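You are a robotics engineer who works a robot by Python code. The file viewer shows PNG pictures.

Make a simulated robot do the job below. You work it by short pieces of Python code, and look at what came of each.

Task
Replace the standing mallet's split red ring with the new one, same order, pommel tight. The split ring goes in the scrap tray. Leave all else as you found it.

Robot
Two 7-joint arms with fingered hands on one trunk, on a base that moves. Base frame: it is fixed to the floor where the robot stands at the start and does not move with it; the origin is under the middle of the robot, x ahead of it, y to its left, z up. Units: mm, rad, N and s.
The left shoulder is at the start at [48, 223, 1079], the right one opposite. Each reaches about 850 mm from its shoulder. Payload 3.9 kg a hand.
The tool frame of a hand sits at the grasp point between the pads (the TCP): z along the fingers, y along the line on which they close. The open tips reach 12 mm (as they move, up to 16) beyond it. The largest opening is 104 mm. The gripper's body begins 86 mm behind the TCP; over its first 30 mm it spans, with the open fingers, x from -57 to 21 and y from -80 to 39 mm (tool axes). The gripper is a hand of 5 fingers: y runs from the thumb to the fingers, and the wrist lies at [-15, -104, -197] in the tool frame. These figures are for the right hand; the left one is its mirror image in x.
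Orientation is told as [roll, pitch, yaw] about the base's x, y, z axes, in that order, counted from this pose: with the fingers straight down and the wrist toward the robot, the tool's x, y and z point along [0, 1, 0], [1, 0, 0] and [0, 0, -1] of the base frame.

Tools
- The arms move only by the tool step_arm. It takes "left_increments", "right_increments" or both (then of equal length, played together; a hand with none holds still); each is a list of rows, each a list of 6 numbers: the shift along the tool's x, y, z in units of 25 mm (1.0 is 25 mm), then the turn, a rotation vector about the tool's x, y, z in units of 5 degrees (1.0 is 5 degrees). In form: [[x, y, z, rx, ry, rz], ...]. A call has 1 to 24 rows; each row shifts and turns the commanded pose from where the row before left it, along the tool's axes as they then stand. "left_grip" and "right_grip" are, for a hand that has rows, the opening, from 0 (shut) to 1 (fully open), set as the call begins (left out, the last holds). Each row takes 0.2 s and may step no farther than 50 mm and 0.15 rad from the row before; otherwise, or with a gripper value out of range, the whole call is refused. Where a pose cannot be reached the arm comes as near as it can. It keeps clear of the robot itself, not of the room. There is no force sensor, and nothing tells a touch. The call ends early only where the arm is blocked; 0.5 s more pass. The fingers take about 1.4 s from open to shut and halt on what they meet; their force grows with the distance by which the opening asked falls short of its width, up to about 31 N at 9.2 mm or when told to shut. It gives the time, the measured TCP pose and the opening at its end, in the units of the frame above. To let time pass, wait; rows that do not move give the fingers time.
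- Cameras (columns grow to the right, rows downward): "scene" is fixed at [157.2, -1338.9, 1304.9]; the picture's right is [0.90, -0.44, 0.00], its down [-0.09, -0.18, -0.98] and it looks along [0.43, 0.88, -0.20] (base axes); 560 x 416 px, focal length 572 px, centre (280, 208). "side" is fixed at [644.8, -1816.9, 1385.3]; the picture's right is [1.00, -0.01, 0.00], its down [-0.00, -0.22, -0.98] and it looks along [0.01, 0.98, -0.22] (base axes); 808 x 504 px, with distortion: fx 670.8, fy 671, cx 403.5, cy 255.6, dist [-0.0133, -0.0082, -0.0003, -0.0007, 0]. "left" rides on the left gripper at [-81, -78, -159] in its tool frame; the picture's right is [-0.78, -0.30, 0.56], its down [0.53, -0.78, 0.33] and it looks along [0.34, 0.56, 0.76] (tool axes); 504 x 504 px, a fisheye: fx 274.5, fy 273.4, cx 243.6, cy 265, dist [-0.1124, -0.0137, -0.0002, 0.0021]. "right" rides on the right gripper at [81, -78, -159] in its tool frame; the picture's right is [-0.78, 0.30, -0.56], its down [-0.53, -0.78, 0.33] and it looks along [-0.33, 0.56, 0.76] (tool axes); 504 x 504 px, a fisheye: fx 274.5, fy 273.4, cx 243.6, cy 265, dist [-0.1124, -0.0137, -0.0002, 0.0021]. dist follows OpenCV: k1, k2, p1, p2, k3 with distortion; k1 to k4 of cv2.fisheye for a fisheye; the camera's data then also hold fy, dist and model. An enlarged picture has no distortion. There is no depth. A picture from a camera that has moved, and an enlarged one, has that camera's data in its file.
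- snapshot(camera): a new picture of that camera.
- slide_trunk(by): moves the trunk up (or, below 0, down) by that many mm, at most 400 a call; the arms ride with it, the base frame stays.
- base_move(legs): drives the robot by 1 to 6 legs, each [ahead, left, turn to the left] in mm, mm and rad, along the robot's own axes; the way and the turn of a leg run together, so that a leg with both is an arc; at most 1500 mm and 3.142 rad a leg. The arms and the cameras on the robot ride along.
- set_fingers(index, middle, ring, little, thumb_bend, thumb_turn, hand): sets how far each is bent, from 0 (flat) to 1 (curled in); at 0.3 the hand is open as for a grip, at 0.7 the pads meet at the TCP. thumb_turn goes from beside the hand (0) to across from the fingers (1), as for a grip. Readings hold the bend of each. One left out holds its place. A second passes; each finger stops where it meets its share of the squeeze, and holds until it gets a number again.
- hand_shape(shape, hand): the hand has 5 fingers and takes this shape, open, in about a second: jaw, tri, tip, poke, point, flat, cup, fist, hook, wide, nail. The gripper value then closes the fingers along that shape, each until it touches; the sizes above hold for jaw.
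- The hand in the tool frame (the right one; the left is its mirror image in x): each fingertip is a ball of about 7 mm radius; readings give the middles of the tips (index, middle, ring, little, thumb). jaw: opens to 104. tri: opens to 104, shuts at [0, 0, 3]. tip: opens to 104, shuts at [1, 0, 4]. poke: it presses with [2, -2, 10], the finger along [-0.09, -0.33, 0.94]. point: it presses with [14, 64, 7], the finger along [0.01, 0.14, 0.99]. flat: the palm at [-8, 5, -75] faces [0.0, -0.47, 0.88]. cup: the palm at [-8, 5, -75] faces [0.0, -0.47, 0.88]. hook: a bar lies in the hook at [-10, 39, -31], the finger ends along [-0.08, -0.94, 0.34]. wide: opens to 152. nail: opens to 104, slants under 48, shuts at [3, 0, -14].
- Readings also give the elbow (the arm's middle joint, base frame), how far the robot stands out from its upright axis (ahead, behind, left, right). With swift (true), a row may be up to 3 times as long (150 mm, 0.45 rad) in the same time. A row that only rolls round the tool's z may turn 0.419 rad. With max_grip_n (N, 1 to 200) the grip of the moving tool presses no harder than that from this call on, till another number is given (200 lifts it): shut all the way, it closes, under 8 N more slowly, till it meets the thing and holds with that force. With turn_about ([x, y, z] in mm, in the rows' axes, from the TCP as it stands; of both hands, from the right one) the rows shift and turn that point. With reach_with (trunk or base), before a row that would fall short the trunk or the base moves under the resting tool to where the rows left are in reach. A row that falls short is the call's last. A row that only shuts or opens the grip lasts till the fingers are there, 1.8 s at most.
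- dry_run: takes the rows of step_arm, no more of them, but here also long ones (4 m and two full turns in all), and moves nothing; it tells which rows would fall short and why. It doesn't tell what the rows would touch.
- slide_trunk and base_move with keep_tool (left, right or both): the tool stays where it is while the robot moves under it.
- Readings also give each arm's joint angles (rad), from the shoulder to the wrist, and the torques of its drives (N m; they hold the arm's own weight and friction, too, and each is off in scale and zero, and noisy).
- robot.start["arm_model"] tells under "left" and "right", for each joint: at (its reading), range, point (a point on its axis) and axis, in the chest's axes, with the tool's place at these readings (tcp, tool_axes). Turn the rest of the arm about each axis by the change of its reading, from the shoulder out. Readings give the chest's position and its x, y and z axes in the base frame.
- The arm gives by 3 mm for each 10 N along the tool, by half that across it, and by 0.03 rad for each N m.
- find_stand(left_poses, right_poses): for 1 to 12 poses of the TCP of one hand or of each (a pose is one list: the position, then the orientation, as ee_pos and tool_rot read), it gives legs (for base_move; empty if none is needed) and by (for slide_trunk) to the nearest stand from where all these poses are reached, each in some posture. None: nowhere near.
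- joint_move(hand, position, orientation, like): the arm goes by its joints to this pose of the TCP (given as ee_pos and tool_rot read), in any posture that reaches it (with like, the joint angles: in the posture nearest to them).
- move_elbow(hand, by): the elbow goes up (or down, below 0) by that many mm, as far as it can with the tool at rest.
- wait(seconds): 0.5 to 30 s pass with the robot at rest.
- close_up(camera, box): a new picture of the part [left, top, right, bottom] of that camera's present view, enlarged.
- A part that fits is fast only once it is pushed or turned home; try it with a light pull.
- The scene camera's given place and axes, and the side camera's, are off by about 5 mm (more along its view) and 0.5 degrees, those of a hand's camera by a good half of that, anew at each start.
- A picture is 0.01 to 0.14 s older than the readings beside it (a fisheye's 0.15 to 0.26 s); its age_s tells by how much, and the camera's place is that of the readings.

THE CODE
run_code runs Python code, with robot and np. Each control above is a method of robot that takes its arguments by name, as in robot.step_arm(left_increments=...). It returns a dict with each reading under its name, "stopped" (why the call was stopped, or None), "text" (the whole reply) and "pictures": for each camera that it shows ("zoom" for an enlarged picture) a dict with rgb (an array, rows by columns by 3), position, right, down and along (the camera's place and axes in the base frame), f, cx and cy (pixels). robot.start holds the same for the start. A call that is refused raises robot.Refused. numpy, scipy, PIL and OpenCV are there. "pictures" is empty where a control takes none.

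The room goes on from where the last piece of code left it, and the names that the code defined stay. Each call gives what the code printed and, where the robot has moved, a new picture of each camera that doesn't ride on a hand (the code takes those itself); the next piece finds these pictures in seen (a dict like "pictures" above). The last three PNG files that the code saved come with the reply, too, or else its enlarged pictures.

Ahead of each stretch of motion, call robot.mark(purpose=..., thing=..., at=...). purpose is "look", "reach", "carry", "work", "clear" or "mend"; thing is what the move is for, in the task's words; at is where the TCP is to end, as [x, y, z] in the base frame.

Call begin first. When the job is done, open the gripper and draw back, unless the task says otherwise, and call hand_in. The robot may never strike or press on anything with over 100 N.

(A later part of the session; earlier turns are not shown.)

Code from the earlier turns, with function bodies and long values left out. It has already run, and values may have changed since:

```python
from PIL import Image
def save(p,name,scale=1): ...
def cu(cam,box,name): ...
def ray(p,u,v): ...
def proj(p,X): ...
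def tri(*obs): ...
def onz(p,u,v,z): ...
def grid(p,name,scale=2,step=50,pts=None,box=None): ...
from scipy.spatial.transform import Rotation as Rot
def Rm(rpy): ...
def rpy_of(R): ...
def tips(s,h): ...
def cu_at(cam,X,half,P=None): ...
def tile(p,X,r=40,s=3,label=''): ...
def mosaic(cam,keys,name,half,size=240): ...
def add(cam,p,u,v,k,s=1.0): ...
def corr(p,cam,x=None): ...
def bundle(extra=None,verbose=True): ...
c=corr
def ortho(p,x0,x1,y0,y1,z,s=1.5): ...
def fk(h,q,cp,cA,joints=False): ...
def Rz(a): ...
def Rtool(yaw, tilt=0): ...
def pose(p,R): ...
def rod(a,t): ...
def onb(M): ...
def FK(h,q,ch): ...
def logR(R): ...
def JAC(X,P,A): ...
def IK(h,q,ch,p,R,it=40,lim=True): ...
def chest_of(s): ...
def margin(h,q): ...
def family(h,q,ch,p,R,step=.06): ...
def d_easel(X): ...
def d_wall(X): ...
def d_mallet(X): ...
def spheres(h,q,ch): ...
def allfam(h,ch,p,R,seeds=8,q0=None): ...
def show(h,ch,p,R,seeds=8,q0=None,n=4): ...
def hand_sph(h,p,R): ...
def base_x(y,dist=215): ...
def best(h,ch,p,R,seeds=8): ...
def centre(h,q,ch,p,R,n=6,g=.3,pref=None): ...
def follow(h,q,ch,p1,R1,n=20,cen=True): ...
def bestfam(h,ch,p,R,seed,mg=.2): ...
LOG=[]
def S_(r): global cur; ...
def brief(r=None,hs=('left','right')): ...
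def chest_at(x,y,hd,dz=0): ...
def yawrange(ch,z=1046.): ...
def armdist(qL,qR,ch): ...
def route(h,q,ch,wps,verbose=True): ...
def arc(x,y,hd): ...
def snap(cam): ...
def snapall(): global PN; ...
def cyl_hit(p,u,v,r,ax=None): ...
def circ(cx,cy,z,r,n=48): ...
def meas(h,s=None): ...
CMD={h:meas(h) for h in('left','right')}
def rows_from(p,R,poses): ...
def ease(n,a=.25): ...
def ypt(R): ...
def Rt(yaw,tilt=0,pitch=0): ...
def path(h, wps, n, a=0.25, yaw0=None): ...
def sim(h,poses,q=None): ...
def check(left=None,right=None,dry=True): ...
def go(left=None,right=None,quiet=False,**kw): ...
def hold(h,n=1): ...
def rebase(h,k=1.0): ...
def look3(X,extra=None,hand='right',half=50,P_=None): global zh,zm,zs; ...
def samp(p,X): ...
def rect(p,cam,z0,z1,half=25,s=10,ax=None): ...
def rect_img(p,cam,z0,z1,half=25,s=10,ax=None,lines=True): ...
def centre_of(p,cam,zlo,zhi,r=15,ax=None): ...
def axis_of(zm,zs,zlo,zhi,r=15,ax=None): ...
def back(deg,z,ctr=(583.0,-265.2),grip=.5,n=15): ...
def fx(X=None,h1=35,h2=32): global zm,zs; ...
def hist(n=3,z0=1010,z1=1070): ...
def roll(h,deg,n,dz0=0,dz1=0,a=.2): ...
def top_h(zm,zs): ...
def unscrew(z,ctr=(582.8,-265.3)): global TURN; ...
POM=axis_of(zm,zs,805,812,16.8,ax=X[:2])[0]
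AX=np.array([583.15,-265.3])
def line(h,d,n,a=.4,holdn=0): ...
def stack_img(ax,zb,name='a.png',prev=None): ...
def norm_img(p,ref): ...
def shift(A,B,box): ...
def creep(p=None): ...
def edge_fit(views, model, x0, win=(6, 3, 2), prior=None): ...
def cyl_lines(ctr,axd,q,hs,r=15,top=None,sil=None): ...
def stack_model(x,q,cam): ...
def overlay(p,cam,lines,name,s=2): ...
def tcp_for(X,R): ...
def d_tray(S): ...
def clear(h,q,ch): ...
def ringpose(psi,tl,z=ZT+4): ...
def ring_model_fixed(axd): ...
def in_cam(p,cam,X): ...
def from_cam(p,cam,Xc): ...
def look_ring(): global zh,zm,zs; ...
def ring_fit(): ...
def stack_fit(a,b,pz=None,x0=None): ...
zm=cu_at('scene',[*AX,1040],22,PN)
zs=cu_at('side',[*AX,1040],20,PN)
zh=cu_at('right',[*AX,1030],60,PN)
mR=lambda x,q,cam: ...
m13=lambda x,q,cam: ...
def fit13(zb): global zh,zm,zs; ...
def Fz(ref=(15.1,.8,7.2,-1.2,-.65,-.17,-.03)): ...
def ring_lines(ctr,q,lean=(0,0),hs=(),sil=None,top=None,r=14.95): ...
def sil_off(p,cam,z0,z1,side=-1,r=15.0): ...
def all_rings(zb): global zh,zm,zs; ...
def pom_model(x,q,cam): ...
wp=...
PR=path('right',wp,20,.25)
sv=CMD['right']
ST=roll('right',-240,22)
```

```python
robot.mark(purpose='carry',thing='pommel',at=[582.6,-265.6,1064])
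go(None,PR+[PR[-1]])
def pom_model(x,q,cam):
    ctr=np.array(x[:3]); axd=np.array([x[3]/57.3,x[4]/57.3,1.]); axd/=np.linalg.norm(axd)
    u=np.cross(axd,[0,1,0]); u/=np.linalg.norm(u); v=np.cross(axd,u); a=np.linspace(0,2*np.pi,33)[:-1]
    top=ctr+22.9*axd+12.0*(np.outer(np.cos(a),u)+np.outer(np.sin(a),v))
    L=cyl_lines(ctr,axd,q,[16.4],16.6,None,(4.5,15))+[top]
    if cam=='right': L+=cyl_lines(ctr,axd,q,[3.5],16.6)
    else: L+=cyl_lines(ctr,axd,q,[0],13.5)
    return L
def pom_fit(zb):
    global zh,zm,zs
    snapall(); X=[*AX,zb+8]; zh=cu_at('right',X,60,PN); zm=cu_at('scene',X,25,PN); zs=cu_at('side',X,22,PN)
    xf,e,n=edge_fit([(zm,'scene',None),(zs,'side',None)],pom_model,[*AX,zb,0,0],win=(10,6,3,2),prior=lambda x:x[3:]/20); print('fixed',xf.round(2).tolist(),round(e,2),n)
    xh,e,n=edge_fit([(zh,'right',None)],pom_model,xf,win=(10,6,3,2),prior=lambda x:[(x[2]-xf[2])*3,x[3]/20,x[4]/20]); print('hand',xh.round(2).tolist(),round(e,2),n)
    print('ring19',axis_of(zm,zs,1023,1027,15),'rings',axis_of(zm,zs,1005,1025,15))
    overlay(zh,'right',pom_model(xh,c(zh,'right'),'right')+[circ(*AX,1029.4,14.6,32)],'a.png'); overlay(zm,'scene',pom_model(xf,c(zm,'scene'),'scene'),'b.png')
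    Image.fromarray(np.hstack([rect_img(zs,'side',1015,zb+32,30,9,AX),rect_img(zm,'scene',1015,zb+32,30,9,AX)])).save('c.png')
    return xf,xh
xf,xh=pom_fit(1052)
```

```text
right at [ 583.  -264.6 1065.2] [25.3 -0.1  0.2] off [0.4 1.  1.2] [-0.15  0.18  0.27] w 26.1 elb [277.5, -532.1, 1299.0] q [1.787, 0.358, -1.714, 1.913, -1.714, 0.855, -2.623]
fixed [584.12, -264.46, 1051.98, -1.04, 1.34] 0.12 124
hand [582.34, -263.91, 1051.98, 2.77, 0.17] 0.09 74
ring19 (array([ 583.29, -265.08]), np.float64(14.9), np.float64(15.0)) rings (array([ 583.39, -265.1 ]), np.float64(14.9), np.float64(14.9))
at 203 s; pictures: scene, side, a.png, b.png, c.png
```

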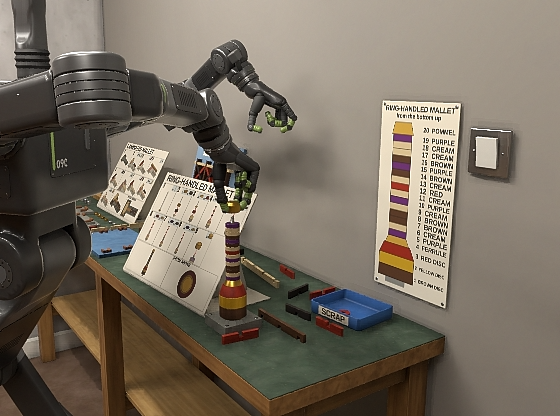

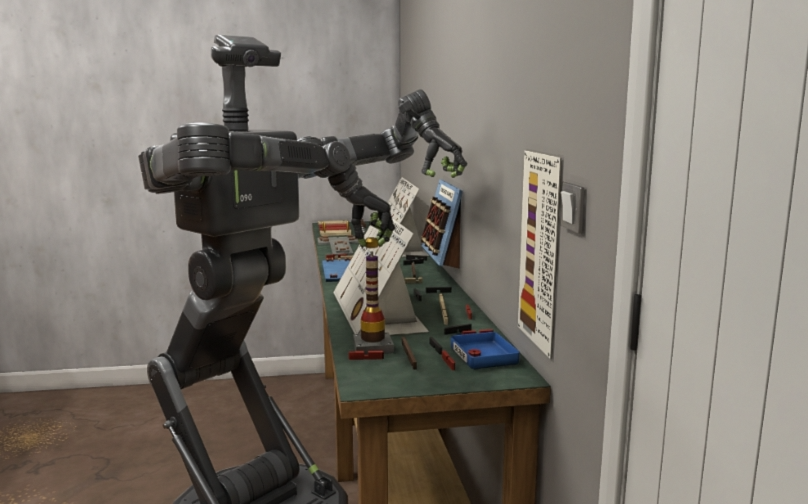

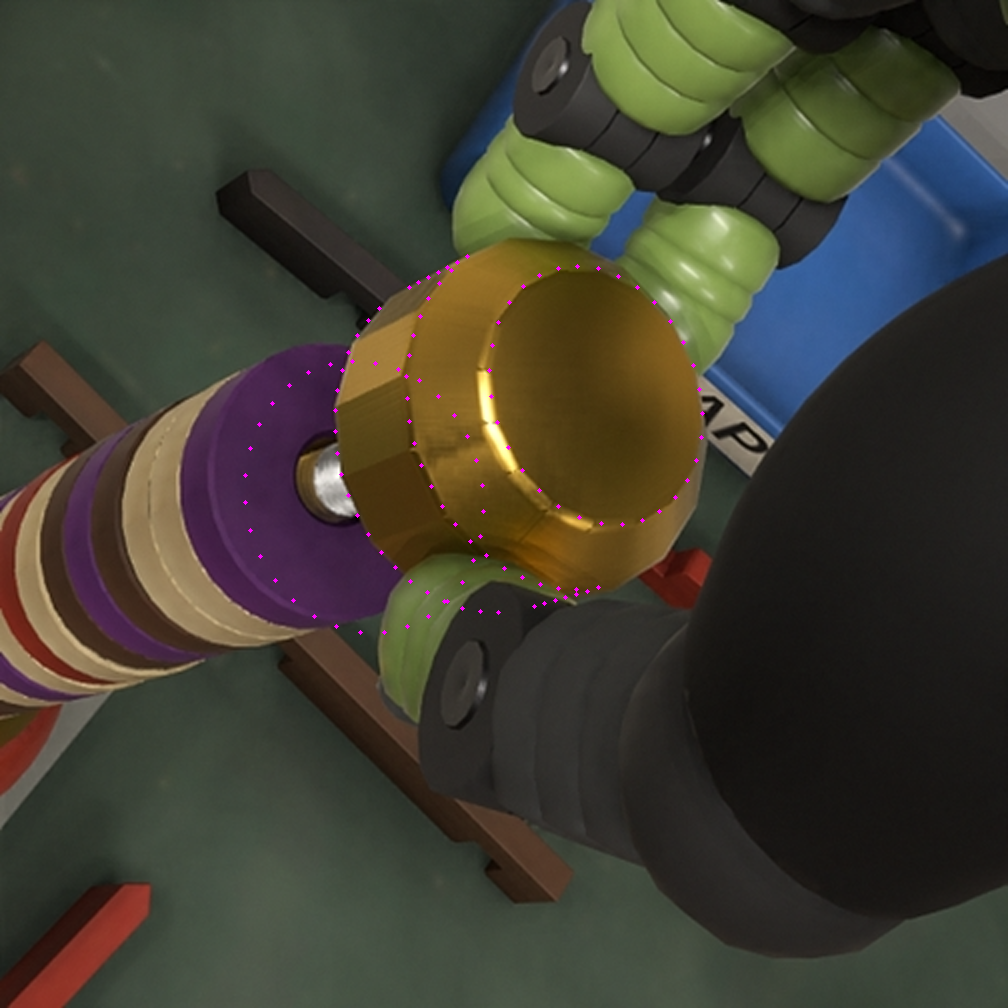

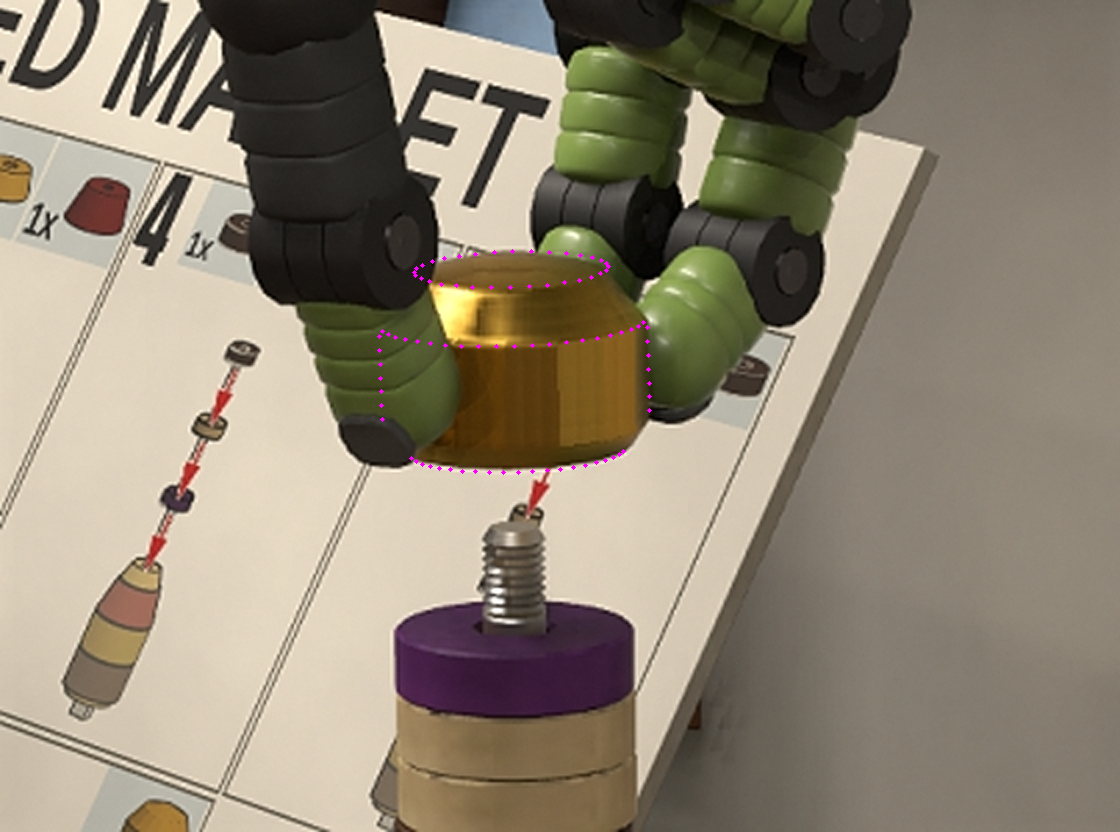

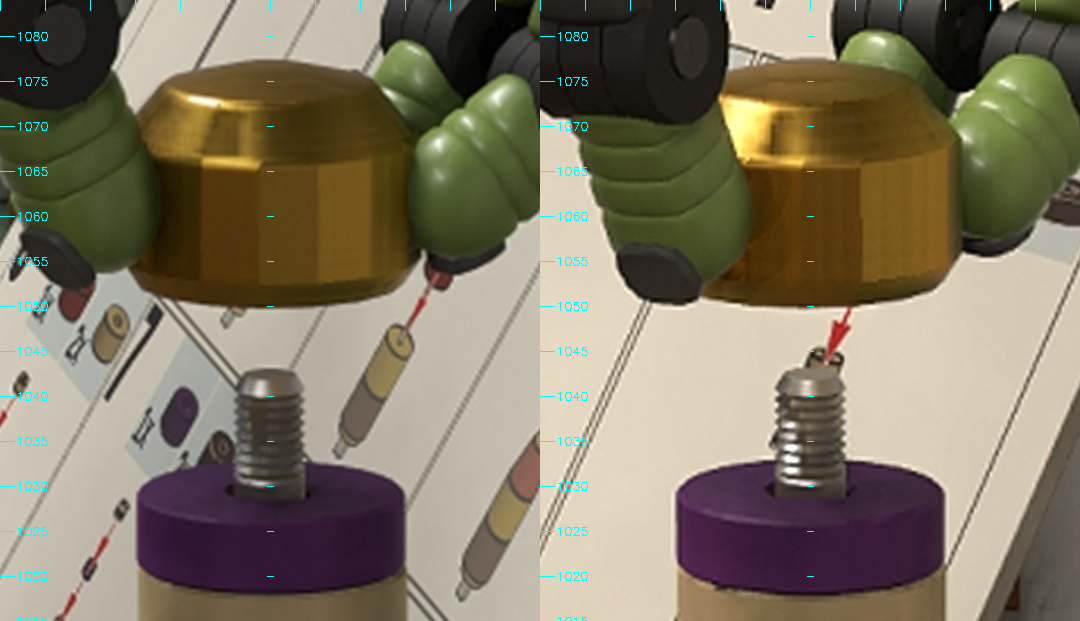

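```python
F0=np.array(cur['right_joint torques']); print(F0)
robot.mark(purpose='carry',thing='pommel',at=[581.8,-266.6,1047])
R=CMD['right'][1]
go(None,[(np.array([582.0,-266.4,1062]),R),(np.array([581.8,-266.6,1058]),R),(np.array([581.8,-266.6,1054.5]),R),(np.array([581.8,-266.6,1051.5]),R)])
F=Fz(F0); print(F)
if F[2]<3:
    go(None,[(np.array([581.8,-266.6,1049]),R),(np.array([581.8,-266.6,1047]),R)]); print(Fz(F0))
xf,xh=pom_fit(CMD['right'][0][2]-11.5); print(top_h(*fx()))
```

```text
[15.5   0.66  7.96 -1.54 -0.35 -0.69 -0.02]
right at [ 583.  -266.6 1053.1] [25.3 -0.1  0.1] off [1.2 0.  1.6] [-0.1   0.08  0.27] w 26.1 elb [277.0, -533.4, 1292.9] q [1.766, 0.36, -1.73, 1.92, -1.751, 0.841, -2.609]
[ 1.6  0.7 -0.1]
right at [ 581.8 -266.4 1049.5] [25.3  0.   0.1] off [0.  0.2 2.5] [-0.05  0.1   0.27] w 26.1 elb [276.7, -532.1, 1289.8] q [1.759, 0.36, -1.735, 1.92, -1.761, 0.838, -2.608]
[ 0.9 -0.   1.3]
fixed [582.41, -266.0, 1035.91, -0.94, 0.79] 0.12 127
hand [581.93, -265.68, 1035.91, 2.01, 1.07] 0.11 70
ring19 (array([ 582.11, -265.61]), np.float64(15.0), np.float64(14.9)) rings (array([ 582.11, -265.61]), np.float64(15.0), np.float64(14.9))
(np.float64(1060.7), np.float64(1018.2), np.float64(42.5))
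at 205 s; pictures: scene, side, a.png, b.png, c.png
```

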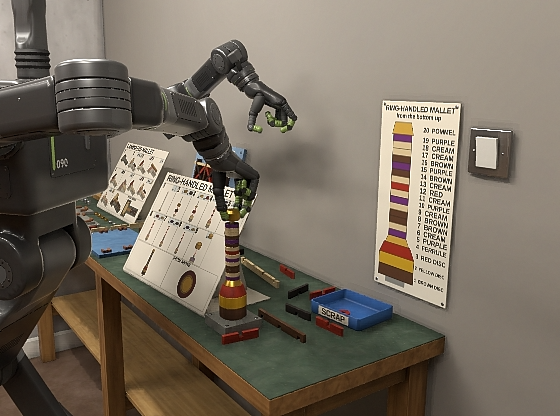

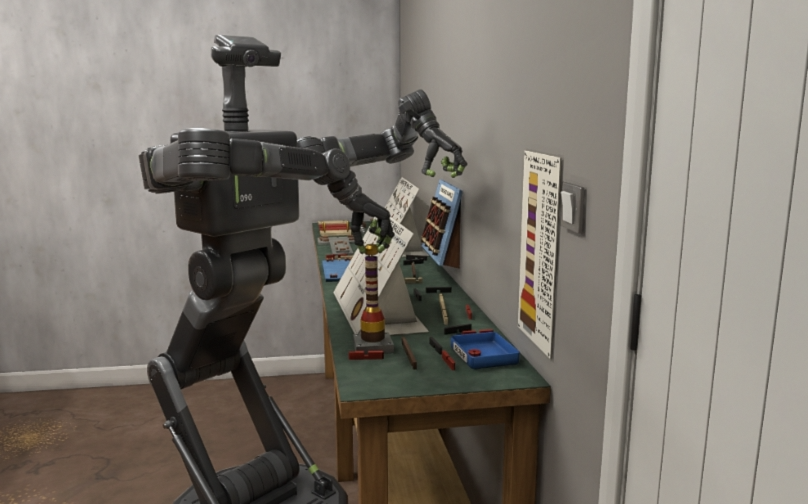

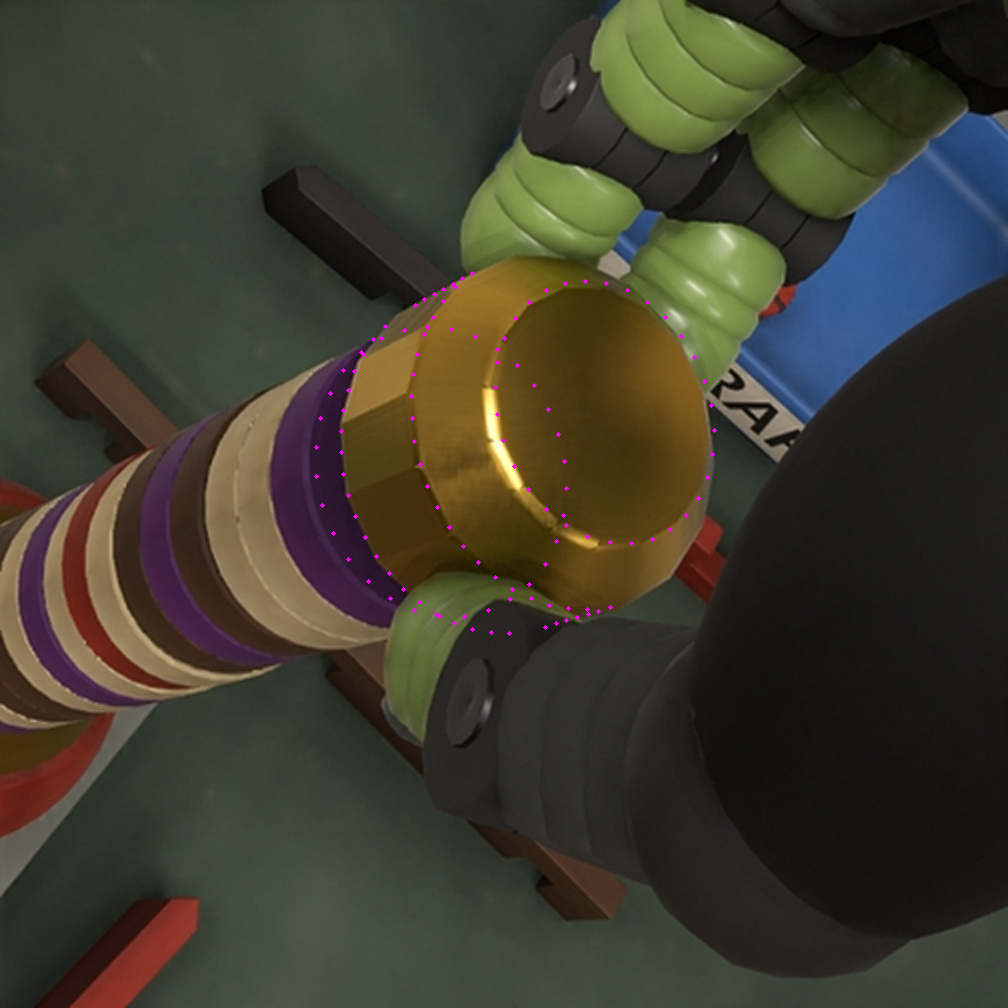

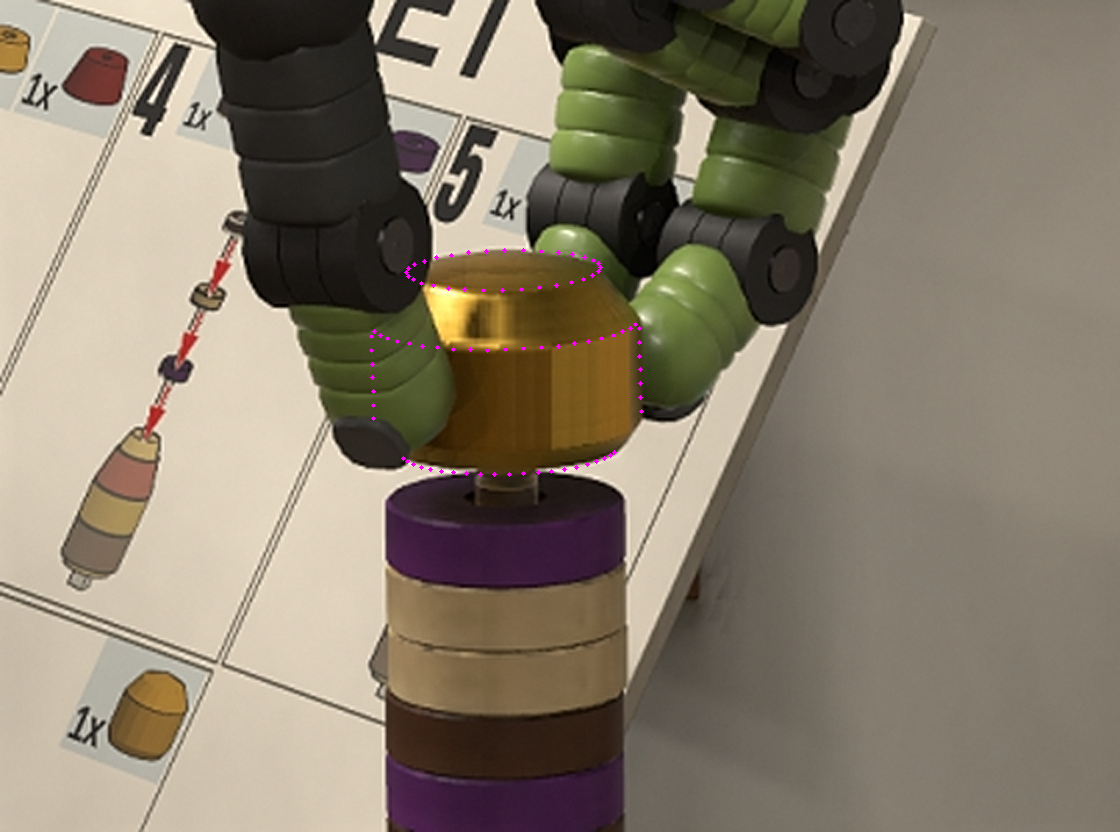

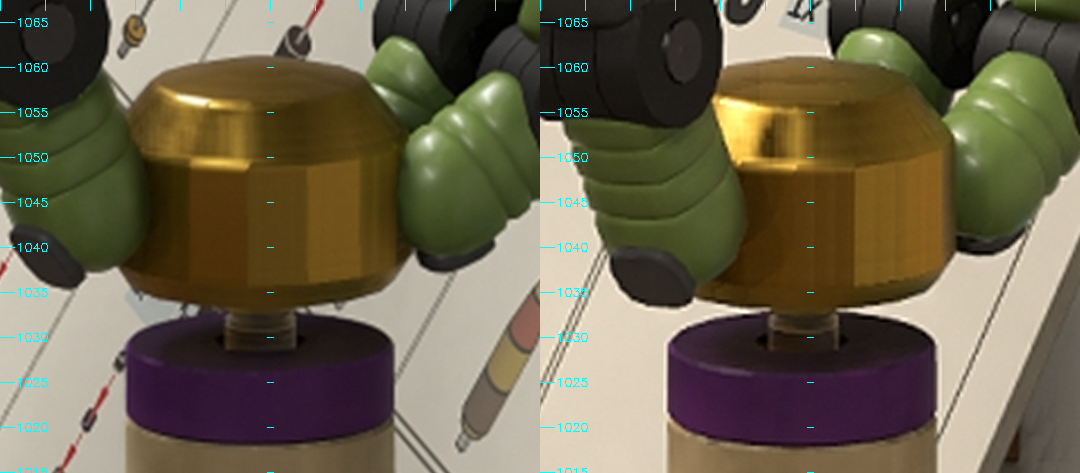

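```python
def stroke(deg,p1,n=22,a=.2,first=None,**kw):
    p,R=CMD['right']; p1=np.array(p1,float); e=ease(n,a); ps=[]
    # position changes only in the slow rows at both ends; the fast rows are pure rolls
    pm=np.array(first,float) if first is not None else (p+p1)/2
    for i,f in enumerate(e):
        q=p+(pm-p)*min(1,(i+1)/2) if i<n-2 else pm+(p1-pm)*(i-(n-3))/2
        ps.append((q,R@Rot.from_euler('z',-deg*f,degrees=True).as_matrix()))
    return go(None,ps,**kw)
robot.mark(purpose='work',thing='pommel',at=[582.8,-265.5,1045.6])
H2=[fx()]
stroke(-240,[582.8,-265.5,1045.6],first=[582.7,-265.8,1045.8])
H2.append(fx()); print(top_h(zm,zs),axis_of(zm,zs,1005,1025)[0])
def hist2(k=4):
    Image.fromarray(np.vstack([np.hstack([rect_img(b,'side',1015,1066,26,7,AX) for a,b in H2[-k:]]),np.hstack([rect_img(a,'scene',1015,1066,26,7,AX) for a,b in H2[-k:]])])).save('a.png')
hist2()
```

```text
right at [ 583.9 -265.  1048.1] [ 1.452e+02  0.000e+00 -1.000e-01] off [1.1 0.5 2.5] [0.07 0.09 0.24] w 25.5 elb [391.7, -415.8, 1263.4] q [1.655, -0.147, -1.691, 0.97, -0.873, 1.84, 1.072]
(np.float64(1059.7), np.float64(1018.3), np.float64(41.4)) [ 582.62 -265.7 ]
at 210 s; pictures: scene, side, a.png
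```

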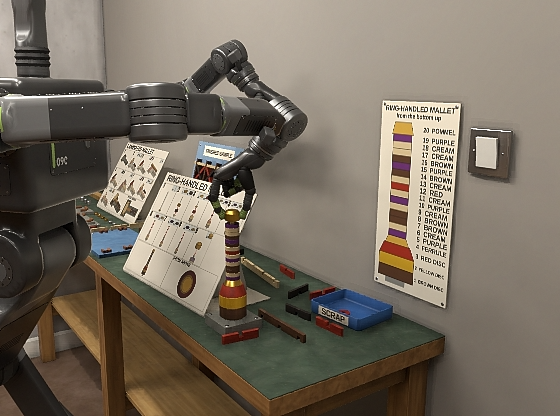

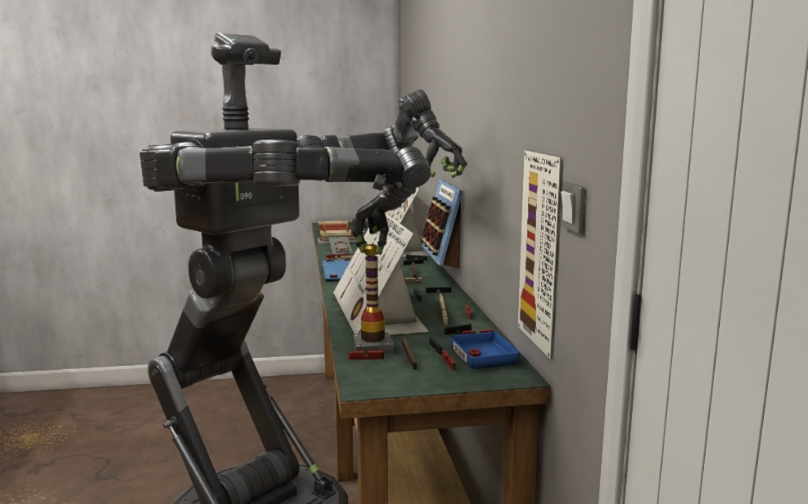

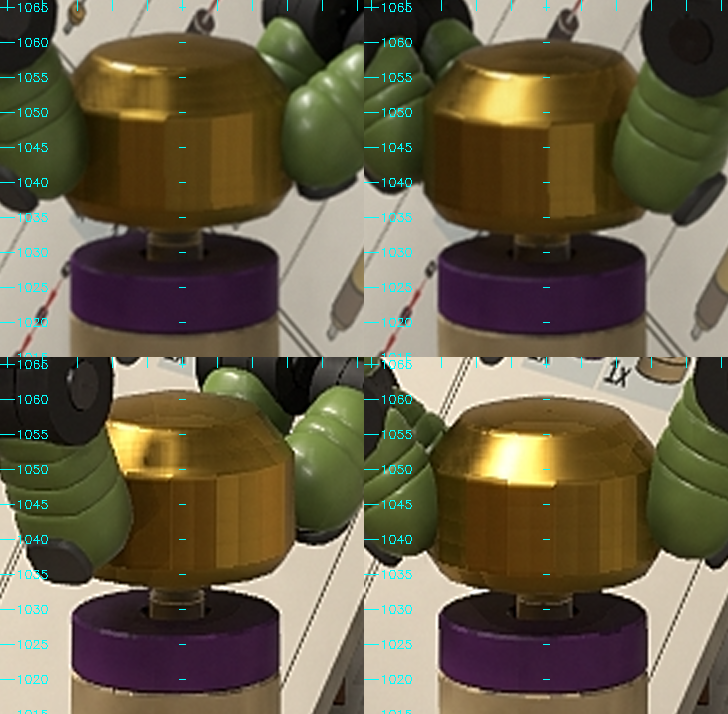

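```python
TURN2=240
def screw(z,ctr=(582.8,-265.4),deg=240,**kw):
    global TURN2
    robot.mark(purpose='work',thing='pommel',at=[ctr[0],ctr[1],z-1.0])
    back(240,z,ctr=ctr); fx(); print('free',axis_of(zm,zs,1005,1025)[0],top_h(zm,zs))
    go(None,hold('right'),right_grip=0,quiet=True,**kw)
    stroke(-deg,[*ctr,z-1.0],first=[*ctr,z-.6]); TURN2+=deg; H2.append(fx()); t=top_h(zm,zs); print('turned',TURN2,t,axis_of(zm,zs,1005,1025)[0]); return t[2]
h=screw(1046.0,max_grip_n=200)
if h<41.0: h=screw(1045.2)
hist2()
```

```text
right at [ 584.  -265.3 1047.8] [25.4 -0.1  0.1] off [1.2 0.1 1.8] [-0.08  0.03  0.44] w 51.6 elb [279.0, -532.3, 1287.9] q [1.756, 0.353, -1.733, 1.913, -1.761, 0.836, -2.611]
free [ 583.48 -264.87] (np.float64(1059.7), np.float64(1018.1), np.float64(41.6))
right at [ 582.8 -265.2 1047.1] [1.455e+02 0.000e+00 1.000e-01] off [0.  0.2 2.1] [-0.03 -0.05  0.47] w 21.8 elb [392.3, -416.9, 1263.7] q [1.656, -0.143, -1.695, 0.981, -0.874, 1.834, 1.068]
turned 480 (np.float64(1059.1), np.float64(1018.3), np.float64(40.8)) [ 581.57 -266.99]
right at [ 584.  -264.9 1046.1] [25.4 -0.2 -0.1] off [1.2 0.5 0.9] [-0.16 -0.2   0.38] w 52.0 elb [275.8, -531.6, 1289.6] q [1.752, 0.351, -1.735, 1.915, -1.772, 0.834, -2.604]
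free [ 583.1  -265.29] (np.float64(1058.9), np.float64(1018.2), np.float64(40.7))
right at [ 582.8 -265.7 1046.2] [ 1.455e+02  1.000e-01 -2.000e-01] off [ 0.  -0.3  2. ] [0.05 0.17 0.47] w 17.9 elb [392.8, -416.8, 1263.3] q [1.662, -0.145, -1.702, 0.979, -0.864, 1.834, 1.068]
turned 720 (np.float64(1058.2), np.float64(1018.2), np.float64(40.0)) [ 584.05 -266.43]
at 233 s; pictures: scene, side, a.png
```

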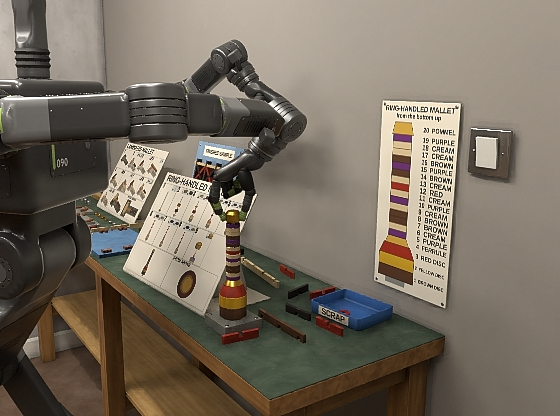

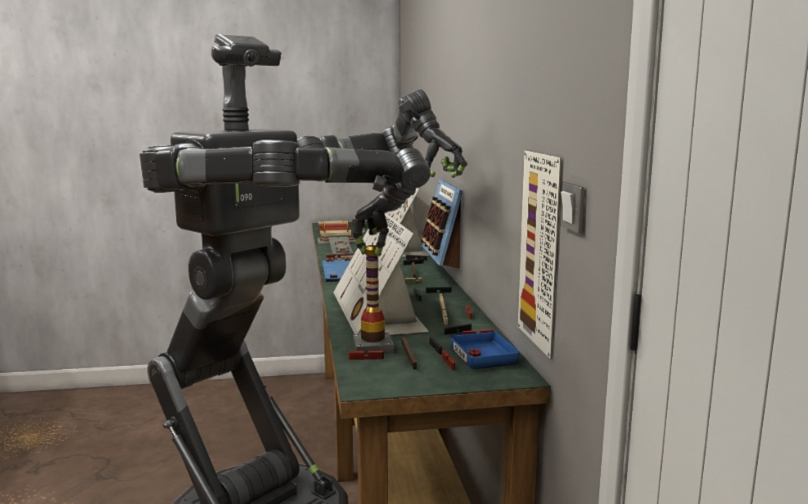

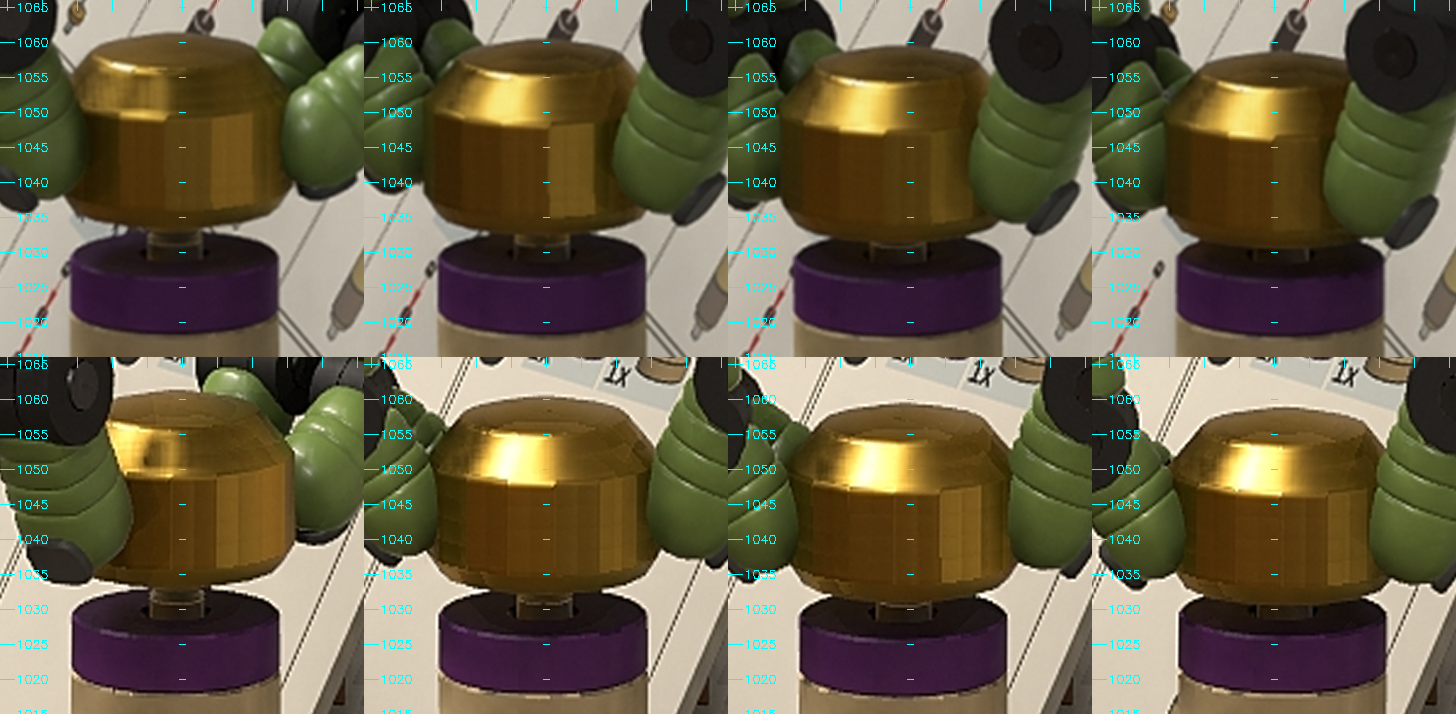

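```python
h=screw(1045.2)
if h<39.5: h=screw(1044.4)
hist2()
```

```text
right at [ 584.5 -265.1 1045.6] [25.2 -0.2 -0.5] off [1.7 0.3 0.4] [ 0.06 -0.54  0.21] w 52.5 elb [279.3, -531.3, 1289.8] q [1.742, 0.356, -1.737, 1.92, -1.792, 0.831, -2.594]
free [ 583.2  -265.31] (np.float64(1058.1), np.float64(1018.2), np.float64(39.9))
right at [ 583.7 -265.7 1046.4] [ 1.451e+02 -1.000e-01 -1.000e-01] off [ 0.9 -0.3  2.2] [0.11 0.06 0.13] w 19.2 elb [391.0, -413.0, 1261.4] q [1.66, -0.147, -1.7, 0.976, -0.864, 1.834, 1.07]
turned 960 (np.float64(1057.3), np.float64(1018.2), np.float64(39.1)) [ 582.64 -266.44]
right at [ 584.8 -266.5 1045.3] [25.2 -0.3 -0.3] off [ 2.  -1.1  0.9] [-0.14 -0.38  0.21] w 51.8 elb [278.3, -535.6, 1291.8] q [1.763, 0.354, -1.745, 1.92, -1.775, 0.824, -2.594]
free [ 583.19 -265.06] (np.float64(1057.2), np.float64(1018.1), np.float64(39.1))
right at [ 584.1 -266.  1044.3] [ 1.454e+02  1.000e-01 -1.000e-01] off [ 1.3 -0.6  0.9] [-0.06  0.11  0.42] w 19.7 elb [392.5, -414.4, 1262.2] q [1.663, -0.145, -1.698, 0.977, -0.867, 1.834, 1.07]
turned 1200 (np.float64(1056.6), np.float64(1018.2), np.float64(38.4)) [ 582.58 -267.41]
at 256 s; pictures: scene, side, a.png
```

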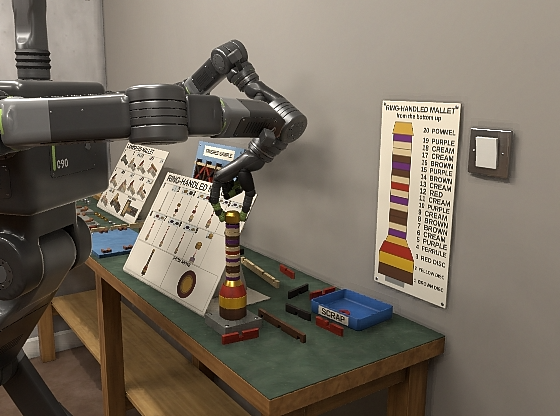

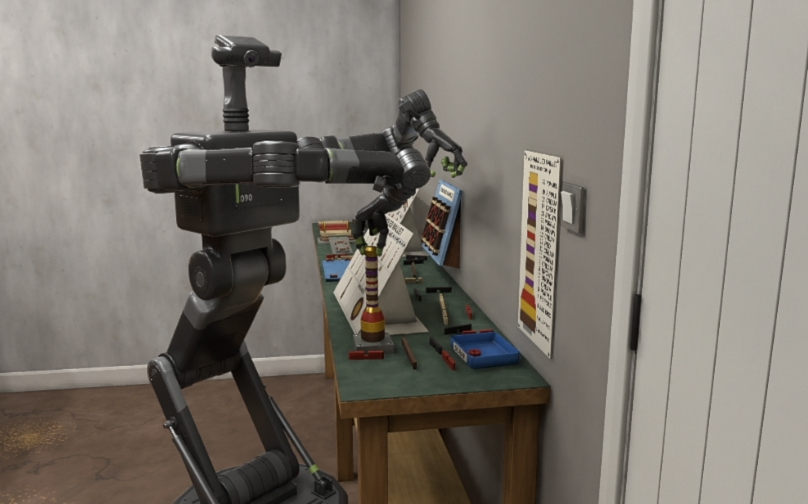

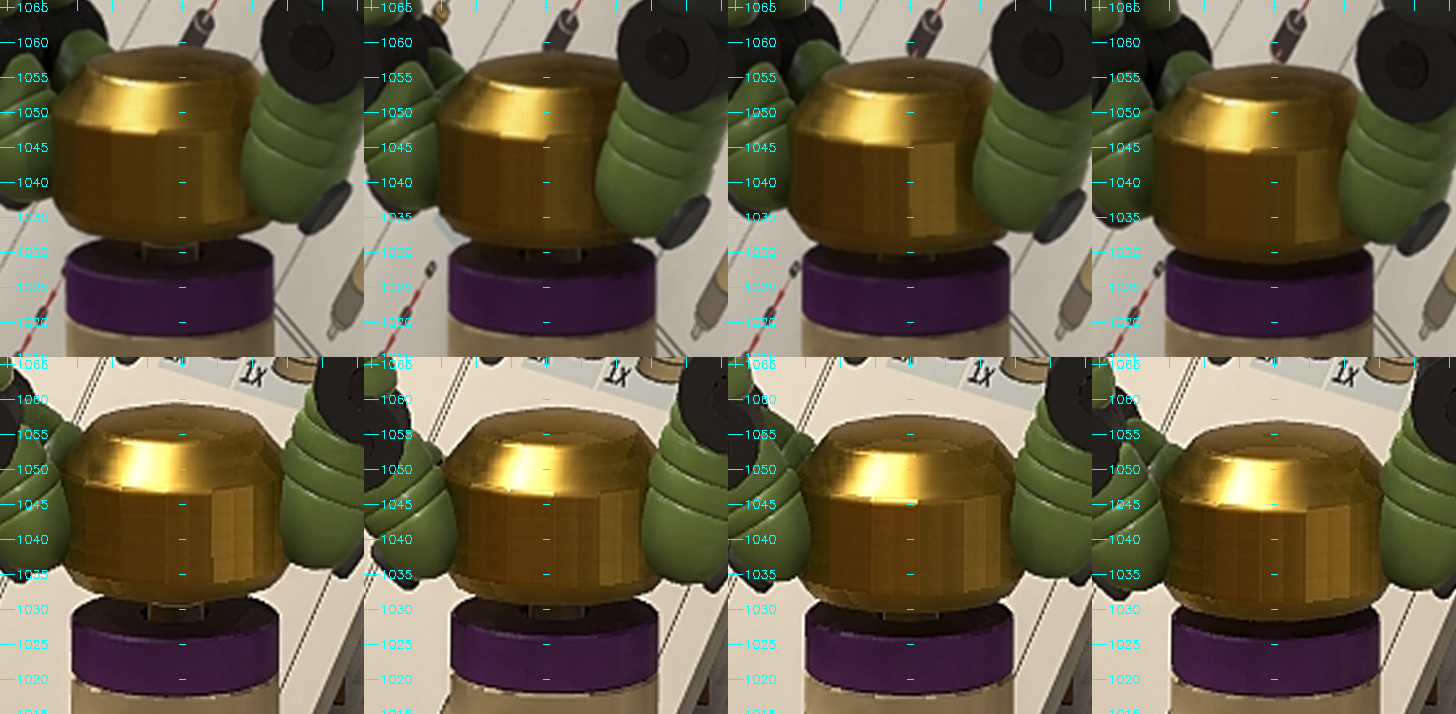

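```python
ctr=(582.8,-265.2); z=1043.8
robot.mark(purpose='work',thing='pommel',at=[ctr[0],ctr[1],z-1.0])
back(240,z,ctr=ctr); fx(); print('free',axis_of(zm,zs,1005,1025)[0],top_h(zm,zs),cur['right_joint torques'])
BASE0=cu_at('scene',[*AX,860],40)
go(None,hold('right'),right_grip=0,quiet=True); print(cur['right_joint torques'])
p,R=CMD['right']
angs=np.cumsum([3,7,11,13,14,14,14,14,14,14,14,14,13,12,11,10,9,8,8,7,6,5,3,2]); print(angs[-1])
ps=[]
for i,a_ in enumerate(angs):
    dz=-.3*min(2,i+1) if i<20 else -.6-.1*(i-19)
    ps.append((p+[0,0,dz],R@Rot.from_euler('z',a_,degrees=True).as_matrix()))
go(None,ps); TURN2+=240; H2.append(fx()); print('turned',TURN2,top_h(zm,zs),axis_of(zm,zs,1005,1025)[0],cur['right_joint torques'],cur['right_fingertips'])
hist2()
BASE1=cu_at('scene',[*AX,860],40); Image.fromarray(np.hstack([BASE0['rgb'],BASE1['rgb']])).save('b.png')
for L in LOG:
    if 20<L['time_s']<45 or L['time_s']>230: print(L['time_s'],round(ypt(Rm(L['right_tool_rot']))[0],1),L['right_grip_width'],L['right_joint torques'])
```

```text
right at [ 583.  -264.5 1044.6] [25.3 -0.4 -0.3] off [0.2 0.7 0.8] [-0.24 -0.43  0.32] w 52.2 elb [277.2, -534.3, 1287.5] q [1.754, 0.353, -1.742, 1.92, -1.782, 0.831, -2.595]
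free [ 583.1  -265.29] (np.float64(1056.4), np.float64(1018.2), np.float64(38.2)) [15.09, 0.82, 7.66, -1.42, -0.23, -0.68, -0.04]
[15.31, 1.14, 7.55, -1.08, -0.45, -0.64, -0.01]
240
right at [ 583.8 -264.3 1044.9] [145.5   0.2  -0.3] off [1.  0.9 2.1] [0.05 0.38 0.47] w 16.3 elb [392.5, -413.8, 1263.8] q [1.665, -0.152, -1.709, 0.97, -0.857, 1.836, 1.065]
turned 1440 (np.float64(1055.7), np.float64(1018.5), np.float64(37.2)) [ 584.72 -263.37] [17.41, 1.15, 6.03, -1.18, 0.52, 0.03, 0.0] [[9.7, 15.4, 4.2], [-6.9, 18.5, 2.9], [-24.6, -3.4, -64.8], [-36.8, -5.3, -71.2], [-1.9, -20.1, 3.6]]
23.7 145.4 52.5 [17.0, 0.22, 5.51, -1.37, 0.65, 0.43, 0.02]
25.6 145.4 22.8 [17.39, 0.45, 5.86, -1.19, 0.67, 0.36, -0.02]
30.5 25.2 20.9 [13.78, 0.36, 6.73, -1.01, -0.04, -0.59, -0.05]
35.3 145.2 51.6 [17.19, 1.28, 5.46, -0.75, 0.58, 0.27, -0.05]
37.1 145.5 25.5 [17.44, 0.17, 6.07, -1.46, 0.63, 0.28, -0.03]
42.0 25.2 22.0 [16.1, 1.24, 8.73, -1.66, -0.26, -0.63, -0.03]
233.0 145.5 17.9 [17.35, 1.46, 6.0, -1.23, 0.35, 0.15, -0.09]
238.2 25.2 52.5 [14.86, 0.82, 7.66, -0.88, -0.36, -0.67, 0.04]
239.7 25.1 27.4 [15.08, 0.84, 7.54, -0.7, -0.38, -0.76, 0.0]
244.6 145.1 19.2 [17.18, 0.87, 4.57, -1.49, 0.2, 0.33, 0.04]
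249.5 25.2 51.8 [14.9, 0.89, 7.52, -1.33, -0.38, -0.65, 0.02]
251.3 25.2 21.9 [15.39, 0.41, 7.91, -1.45, -0.31, -0.79, -0.08]
256.1 145.4 19.7 [18.66, 1.45, 6.1, -1.24, 0.51, 0.45, 0.0]
260.9 25.3 52.2 [15.09, 0.82, 7.66, -1.42, -0.23, -0.68, -0.04]
262.5 25.1 20.3 [15.31, 1.14, 7.55, -1.08, -0.45, -0.64, -0.01]
267.8 145.5 16.3 [17.41, 1.15, 6.03, -1.18, 0.52, 0.03, 0.0]
at 268 s; pictures: scene, side, a.png, b.png
```

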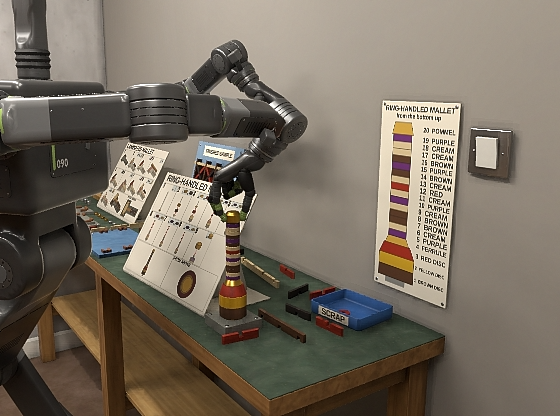

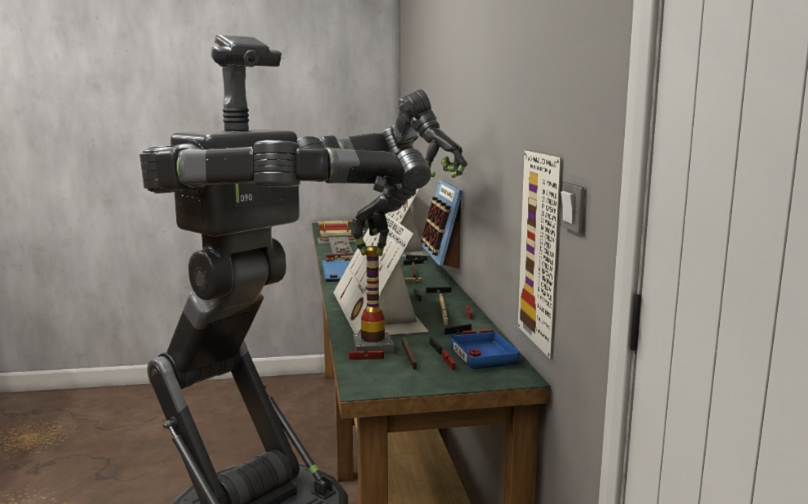

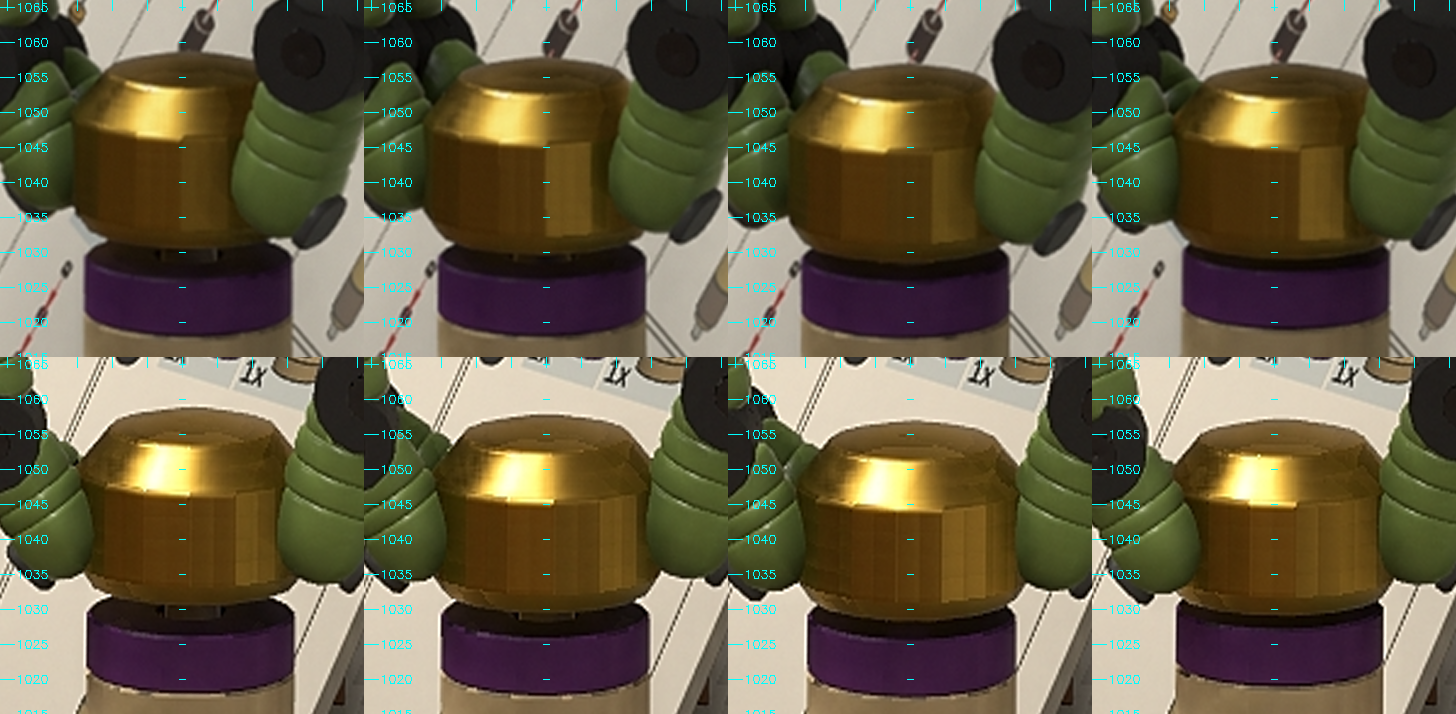

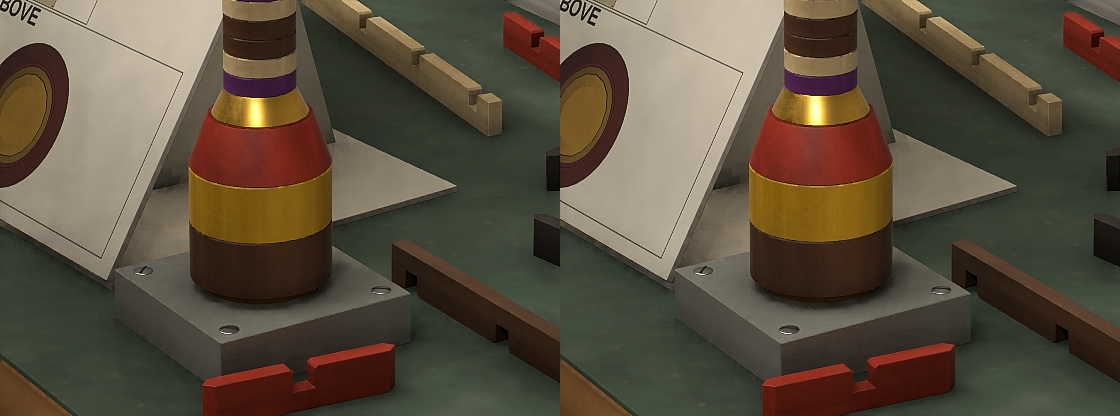

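```python
def wrench(ref):
    q=np.array(cur['right_joint angles']); ch=(np.array(cur['chest position']),np.array(cur['chest axes']).T)
    X,T,P,A=FK('right',q,ch); J=np.hstack([np.cross(A,X-P)/1000,A]); sg=np.array([.5,.4,.3,.3,.08,.08,.04])
    Wt=np.vstack([J/sg[:,None],np.diag([1/8,1/8,1/8,2,2,.5])]); return np.linalg.lstsq(Wt,np.r_[-(np.array(cur['right_joint torques'])-ref)/sg,np.zeros(6)],rcond=None)[0].round(2)
print('wrench',wrench(np.array([17.1,.75,5.5,-1.05,.6,.35,-.02])))
ctr=(582.8,-265.2); z=1043.6
robot.mark(purpose='work',thing='pommel',at=[ctr[0],ctr[1],z-.4])
back(90,z,ctr=ctr,grip=.45,n=7); H3=[fx(None,18,16)]; fx(); print('free',axis_of(zm,zs,1005,1025)[0],top_h(zm,zs),cur['right_joint torques'])
go(None,hold('right'),right_grip=0,quiet=True); print(cur['right_joint torques'],cur['right_fingertips'])
stroke(-78,[*ctr,z-.4],n=12,a=.25); H3.append(fx(None,18,16)); print(top_h(*fx()),axis_of(zm,zs,1005,1025)[0],cur['right_joint torques'],cur['right_fingertips'])
stroke(-11,[*ctr,z-.4],n=4,a=.25); H3.append(fx(None,18,16)); print(top_h(*fx()),axis_of(zm,zs,1005,1025)[0],cur['right_joint torques'],cur['right_fingertips'])
print('wrench',wrench(np.array([17.1,.75,5.5,-1.05,.6,.35,-.02])))
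Image.fromarray(np.vstack([np.hstack([rect_img(b,'side',1018,1062,24,10,AX) for a,b in H3]),np.hstack([rect_img(a,'scene',1018,1062,24,10,AX) for a,b in H3])])).save('a.png')
```

```text
wrench [-0.25  0.07 -0.69 -0.02  0.3   0.16]
right at [ 584.1 -264.1 1044.9] [-1.25e+02 -1.00e-01 -1.00e-01] off [1.3 1.1 1.3] [-0.03  0.16  0.04] w 47.5 elb [406.4, -370.0, 1301.0] q [1.782, -0.288, -1.791, 1.257, -1.405, 2.009, -0.185]
free [ 583.19 -265.06] (np.float64(1055.4), np.float64(1017.5), np.float64(37.9)) [15.63, 2.42, 5.71, -1.82, -0.05, 0.79, 0.03]
[15.42, 1.58, 5.83, -2.29, -0.15, 0.76, 0.0] [[10.1, 17.8, 4.1], [-9.2, 20.1, 4.4], [-24.8, -7.2, -57.9], [-35.7, -7.5, -63.7], [0.8, -19.5, 2.2]]
right at [ 583.9 -265.4 1045.8] [ 1.571e+02  2.000e-01 -1.000e-01] off [ 1.1 -0.2  2.6] [-0.17  0.19  0.11] w 3.1 elb [398.8, -397.9, 1263.7] q [1.67, -0.209, -1.723, 0.923, -0.909, 1.925, 0.885]
(np.float64(1053.9), np.float64(1015.3), np.float64(38.6)) [ 579.14 -269.02] [16.51, 0.18, 5.21, -1.37, 0.55, 0.56, 0.01] [[6.7, 11.6, 4.5], [-8.2, -1.1, -0.3], [-25.5, -7.3, -60.0], [-36.2, -7.3, -64.5], [3.0, 0.9, -0.6]]
right at [ 583.6 -264.3 1043.9] [146.2   0.    0. ] off [0.8 0.9 0.7] [0.   0.   0.22] w 0.0 elb [393.1, -412.8, 1262.8] q [1.663, -0.152, -1.707, 0.976, -0.864, 1.834, 1.056]
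(np.float64(1057.7), np.float64(1015.1), np.float64(42.6)) [ 579.25 -276.87] [17.98, 2.03, 5.36, -1.19, 0.25, 0.47, 0.0] [[10.3, 2.1, 3.2], [-10.6, -7.5, -1.6], [-25.3, -6.4, -62.6], [-35.5, -6.9, -68.5], [1.7, 8.4, -1.5]]
wrench [ 1.14  2.05 -0.92 -0.02  0.38  0.09]
at 277 s; pictures: scene, side, a.png
```

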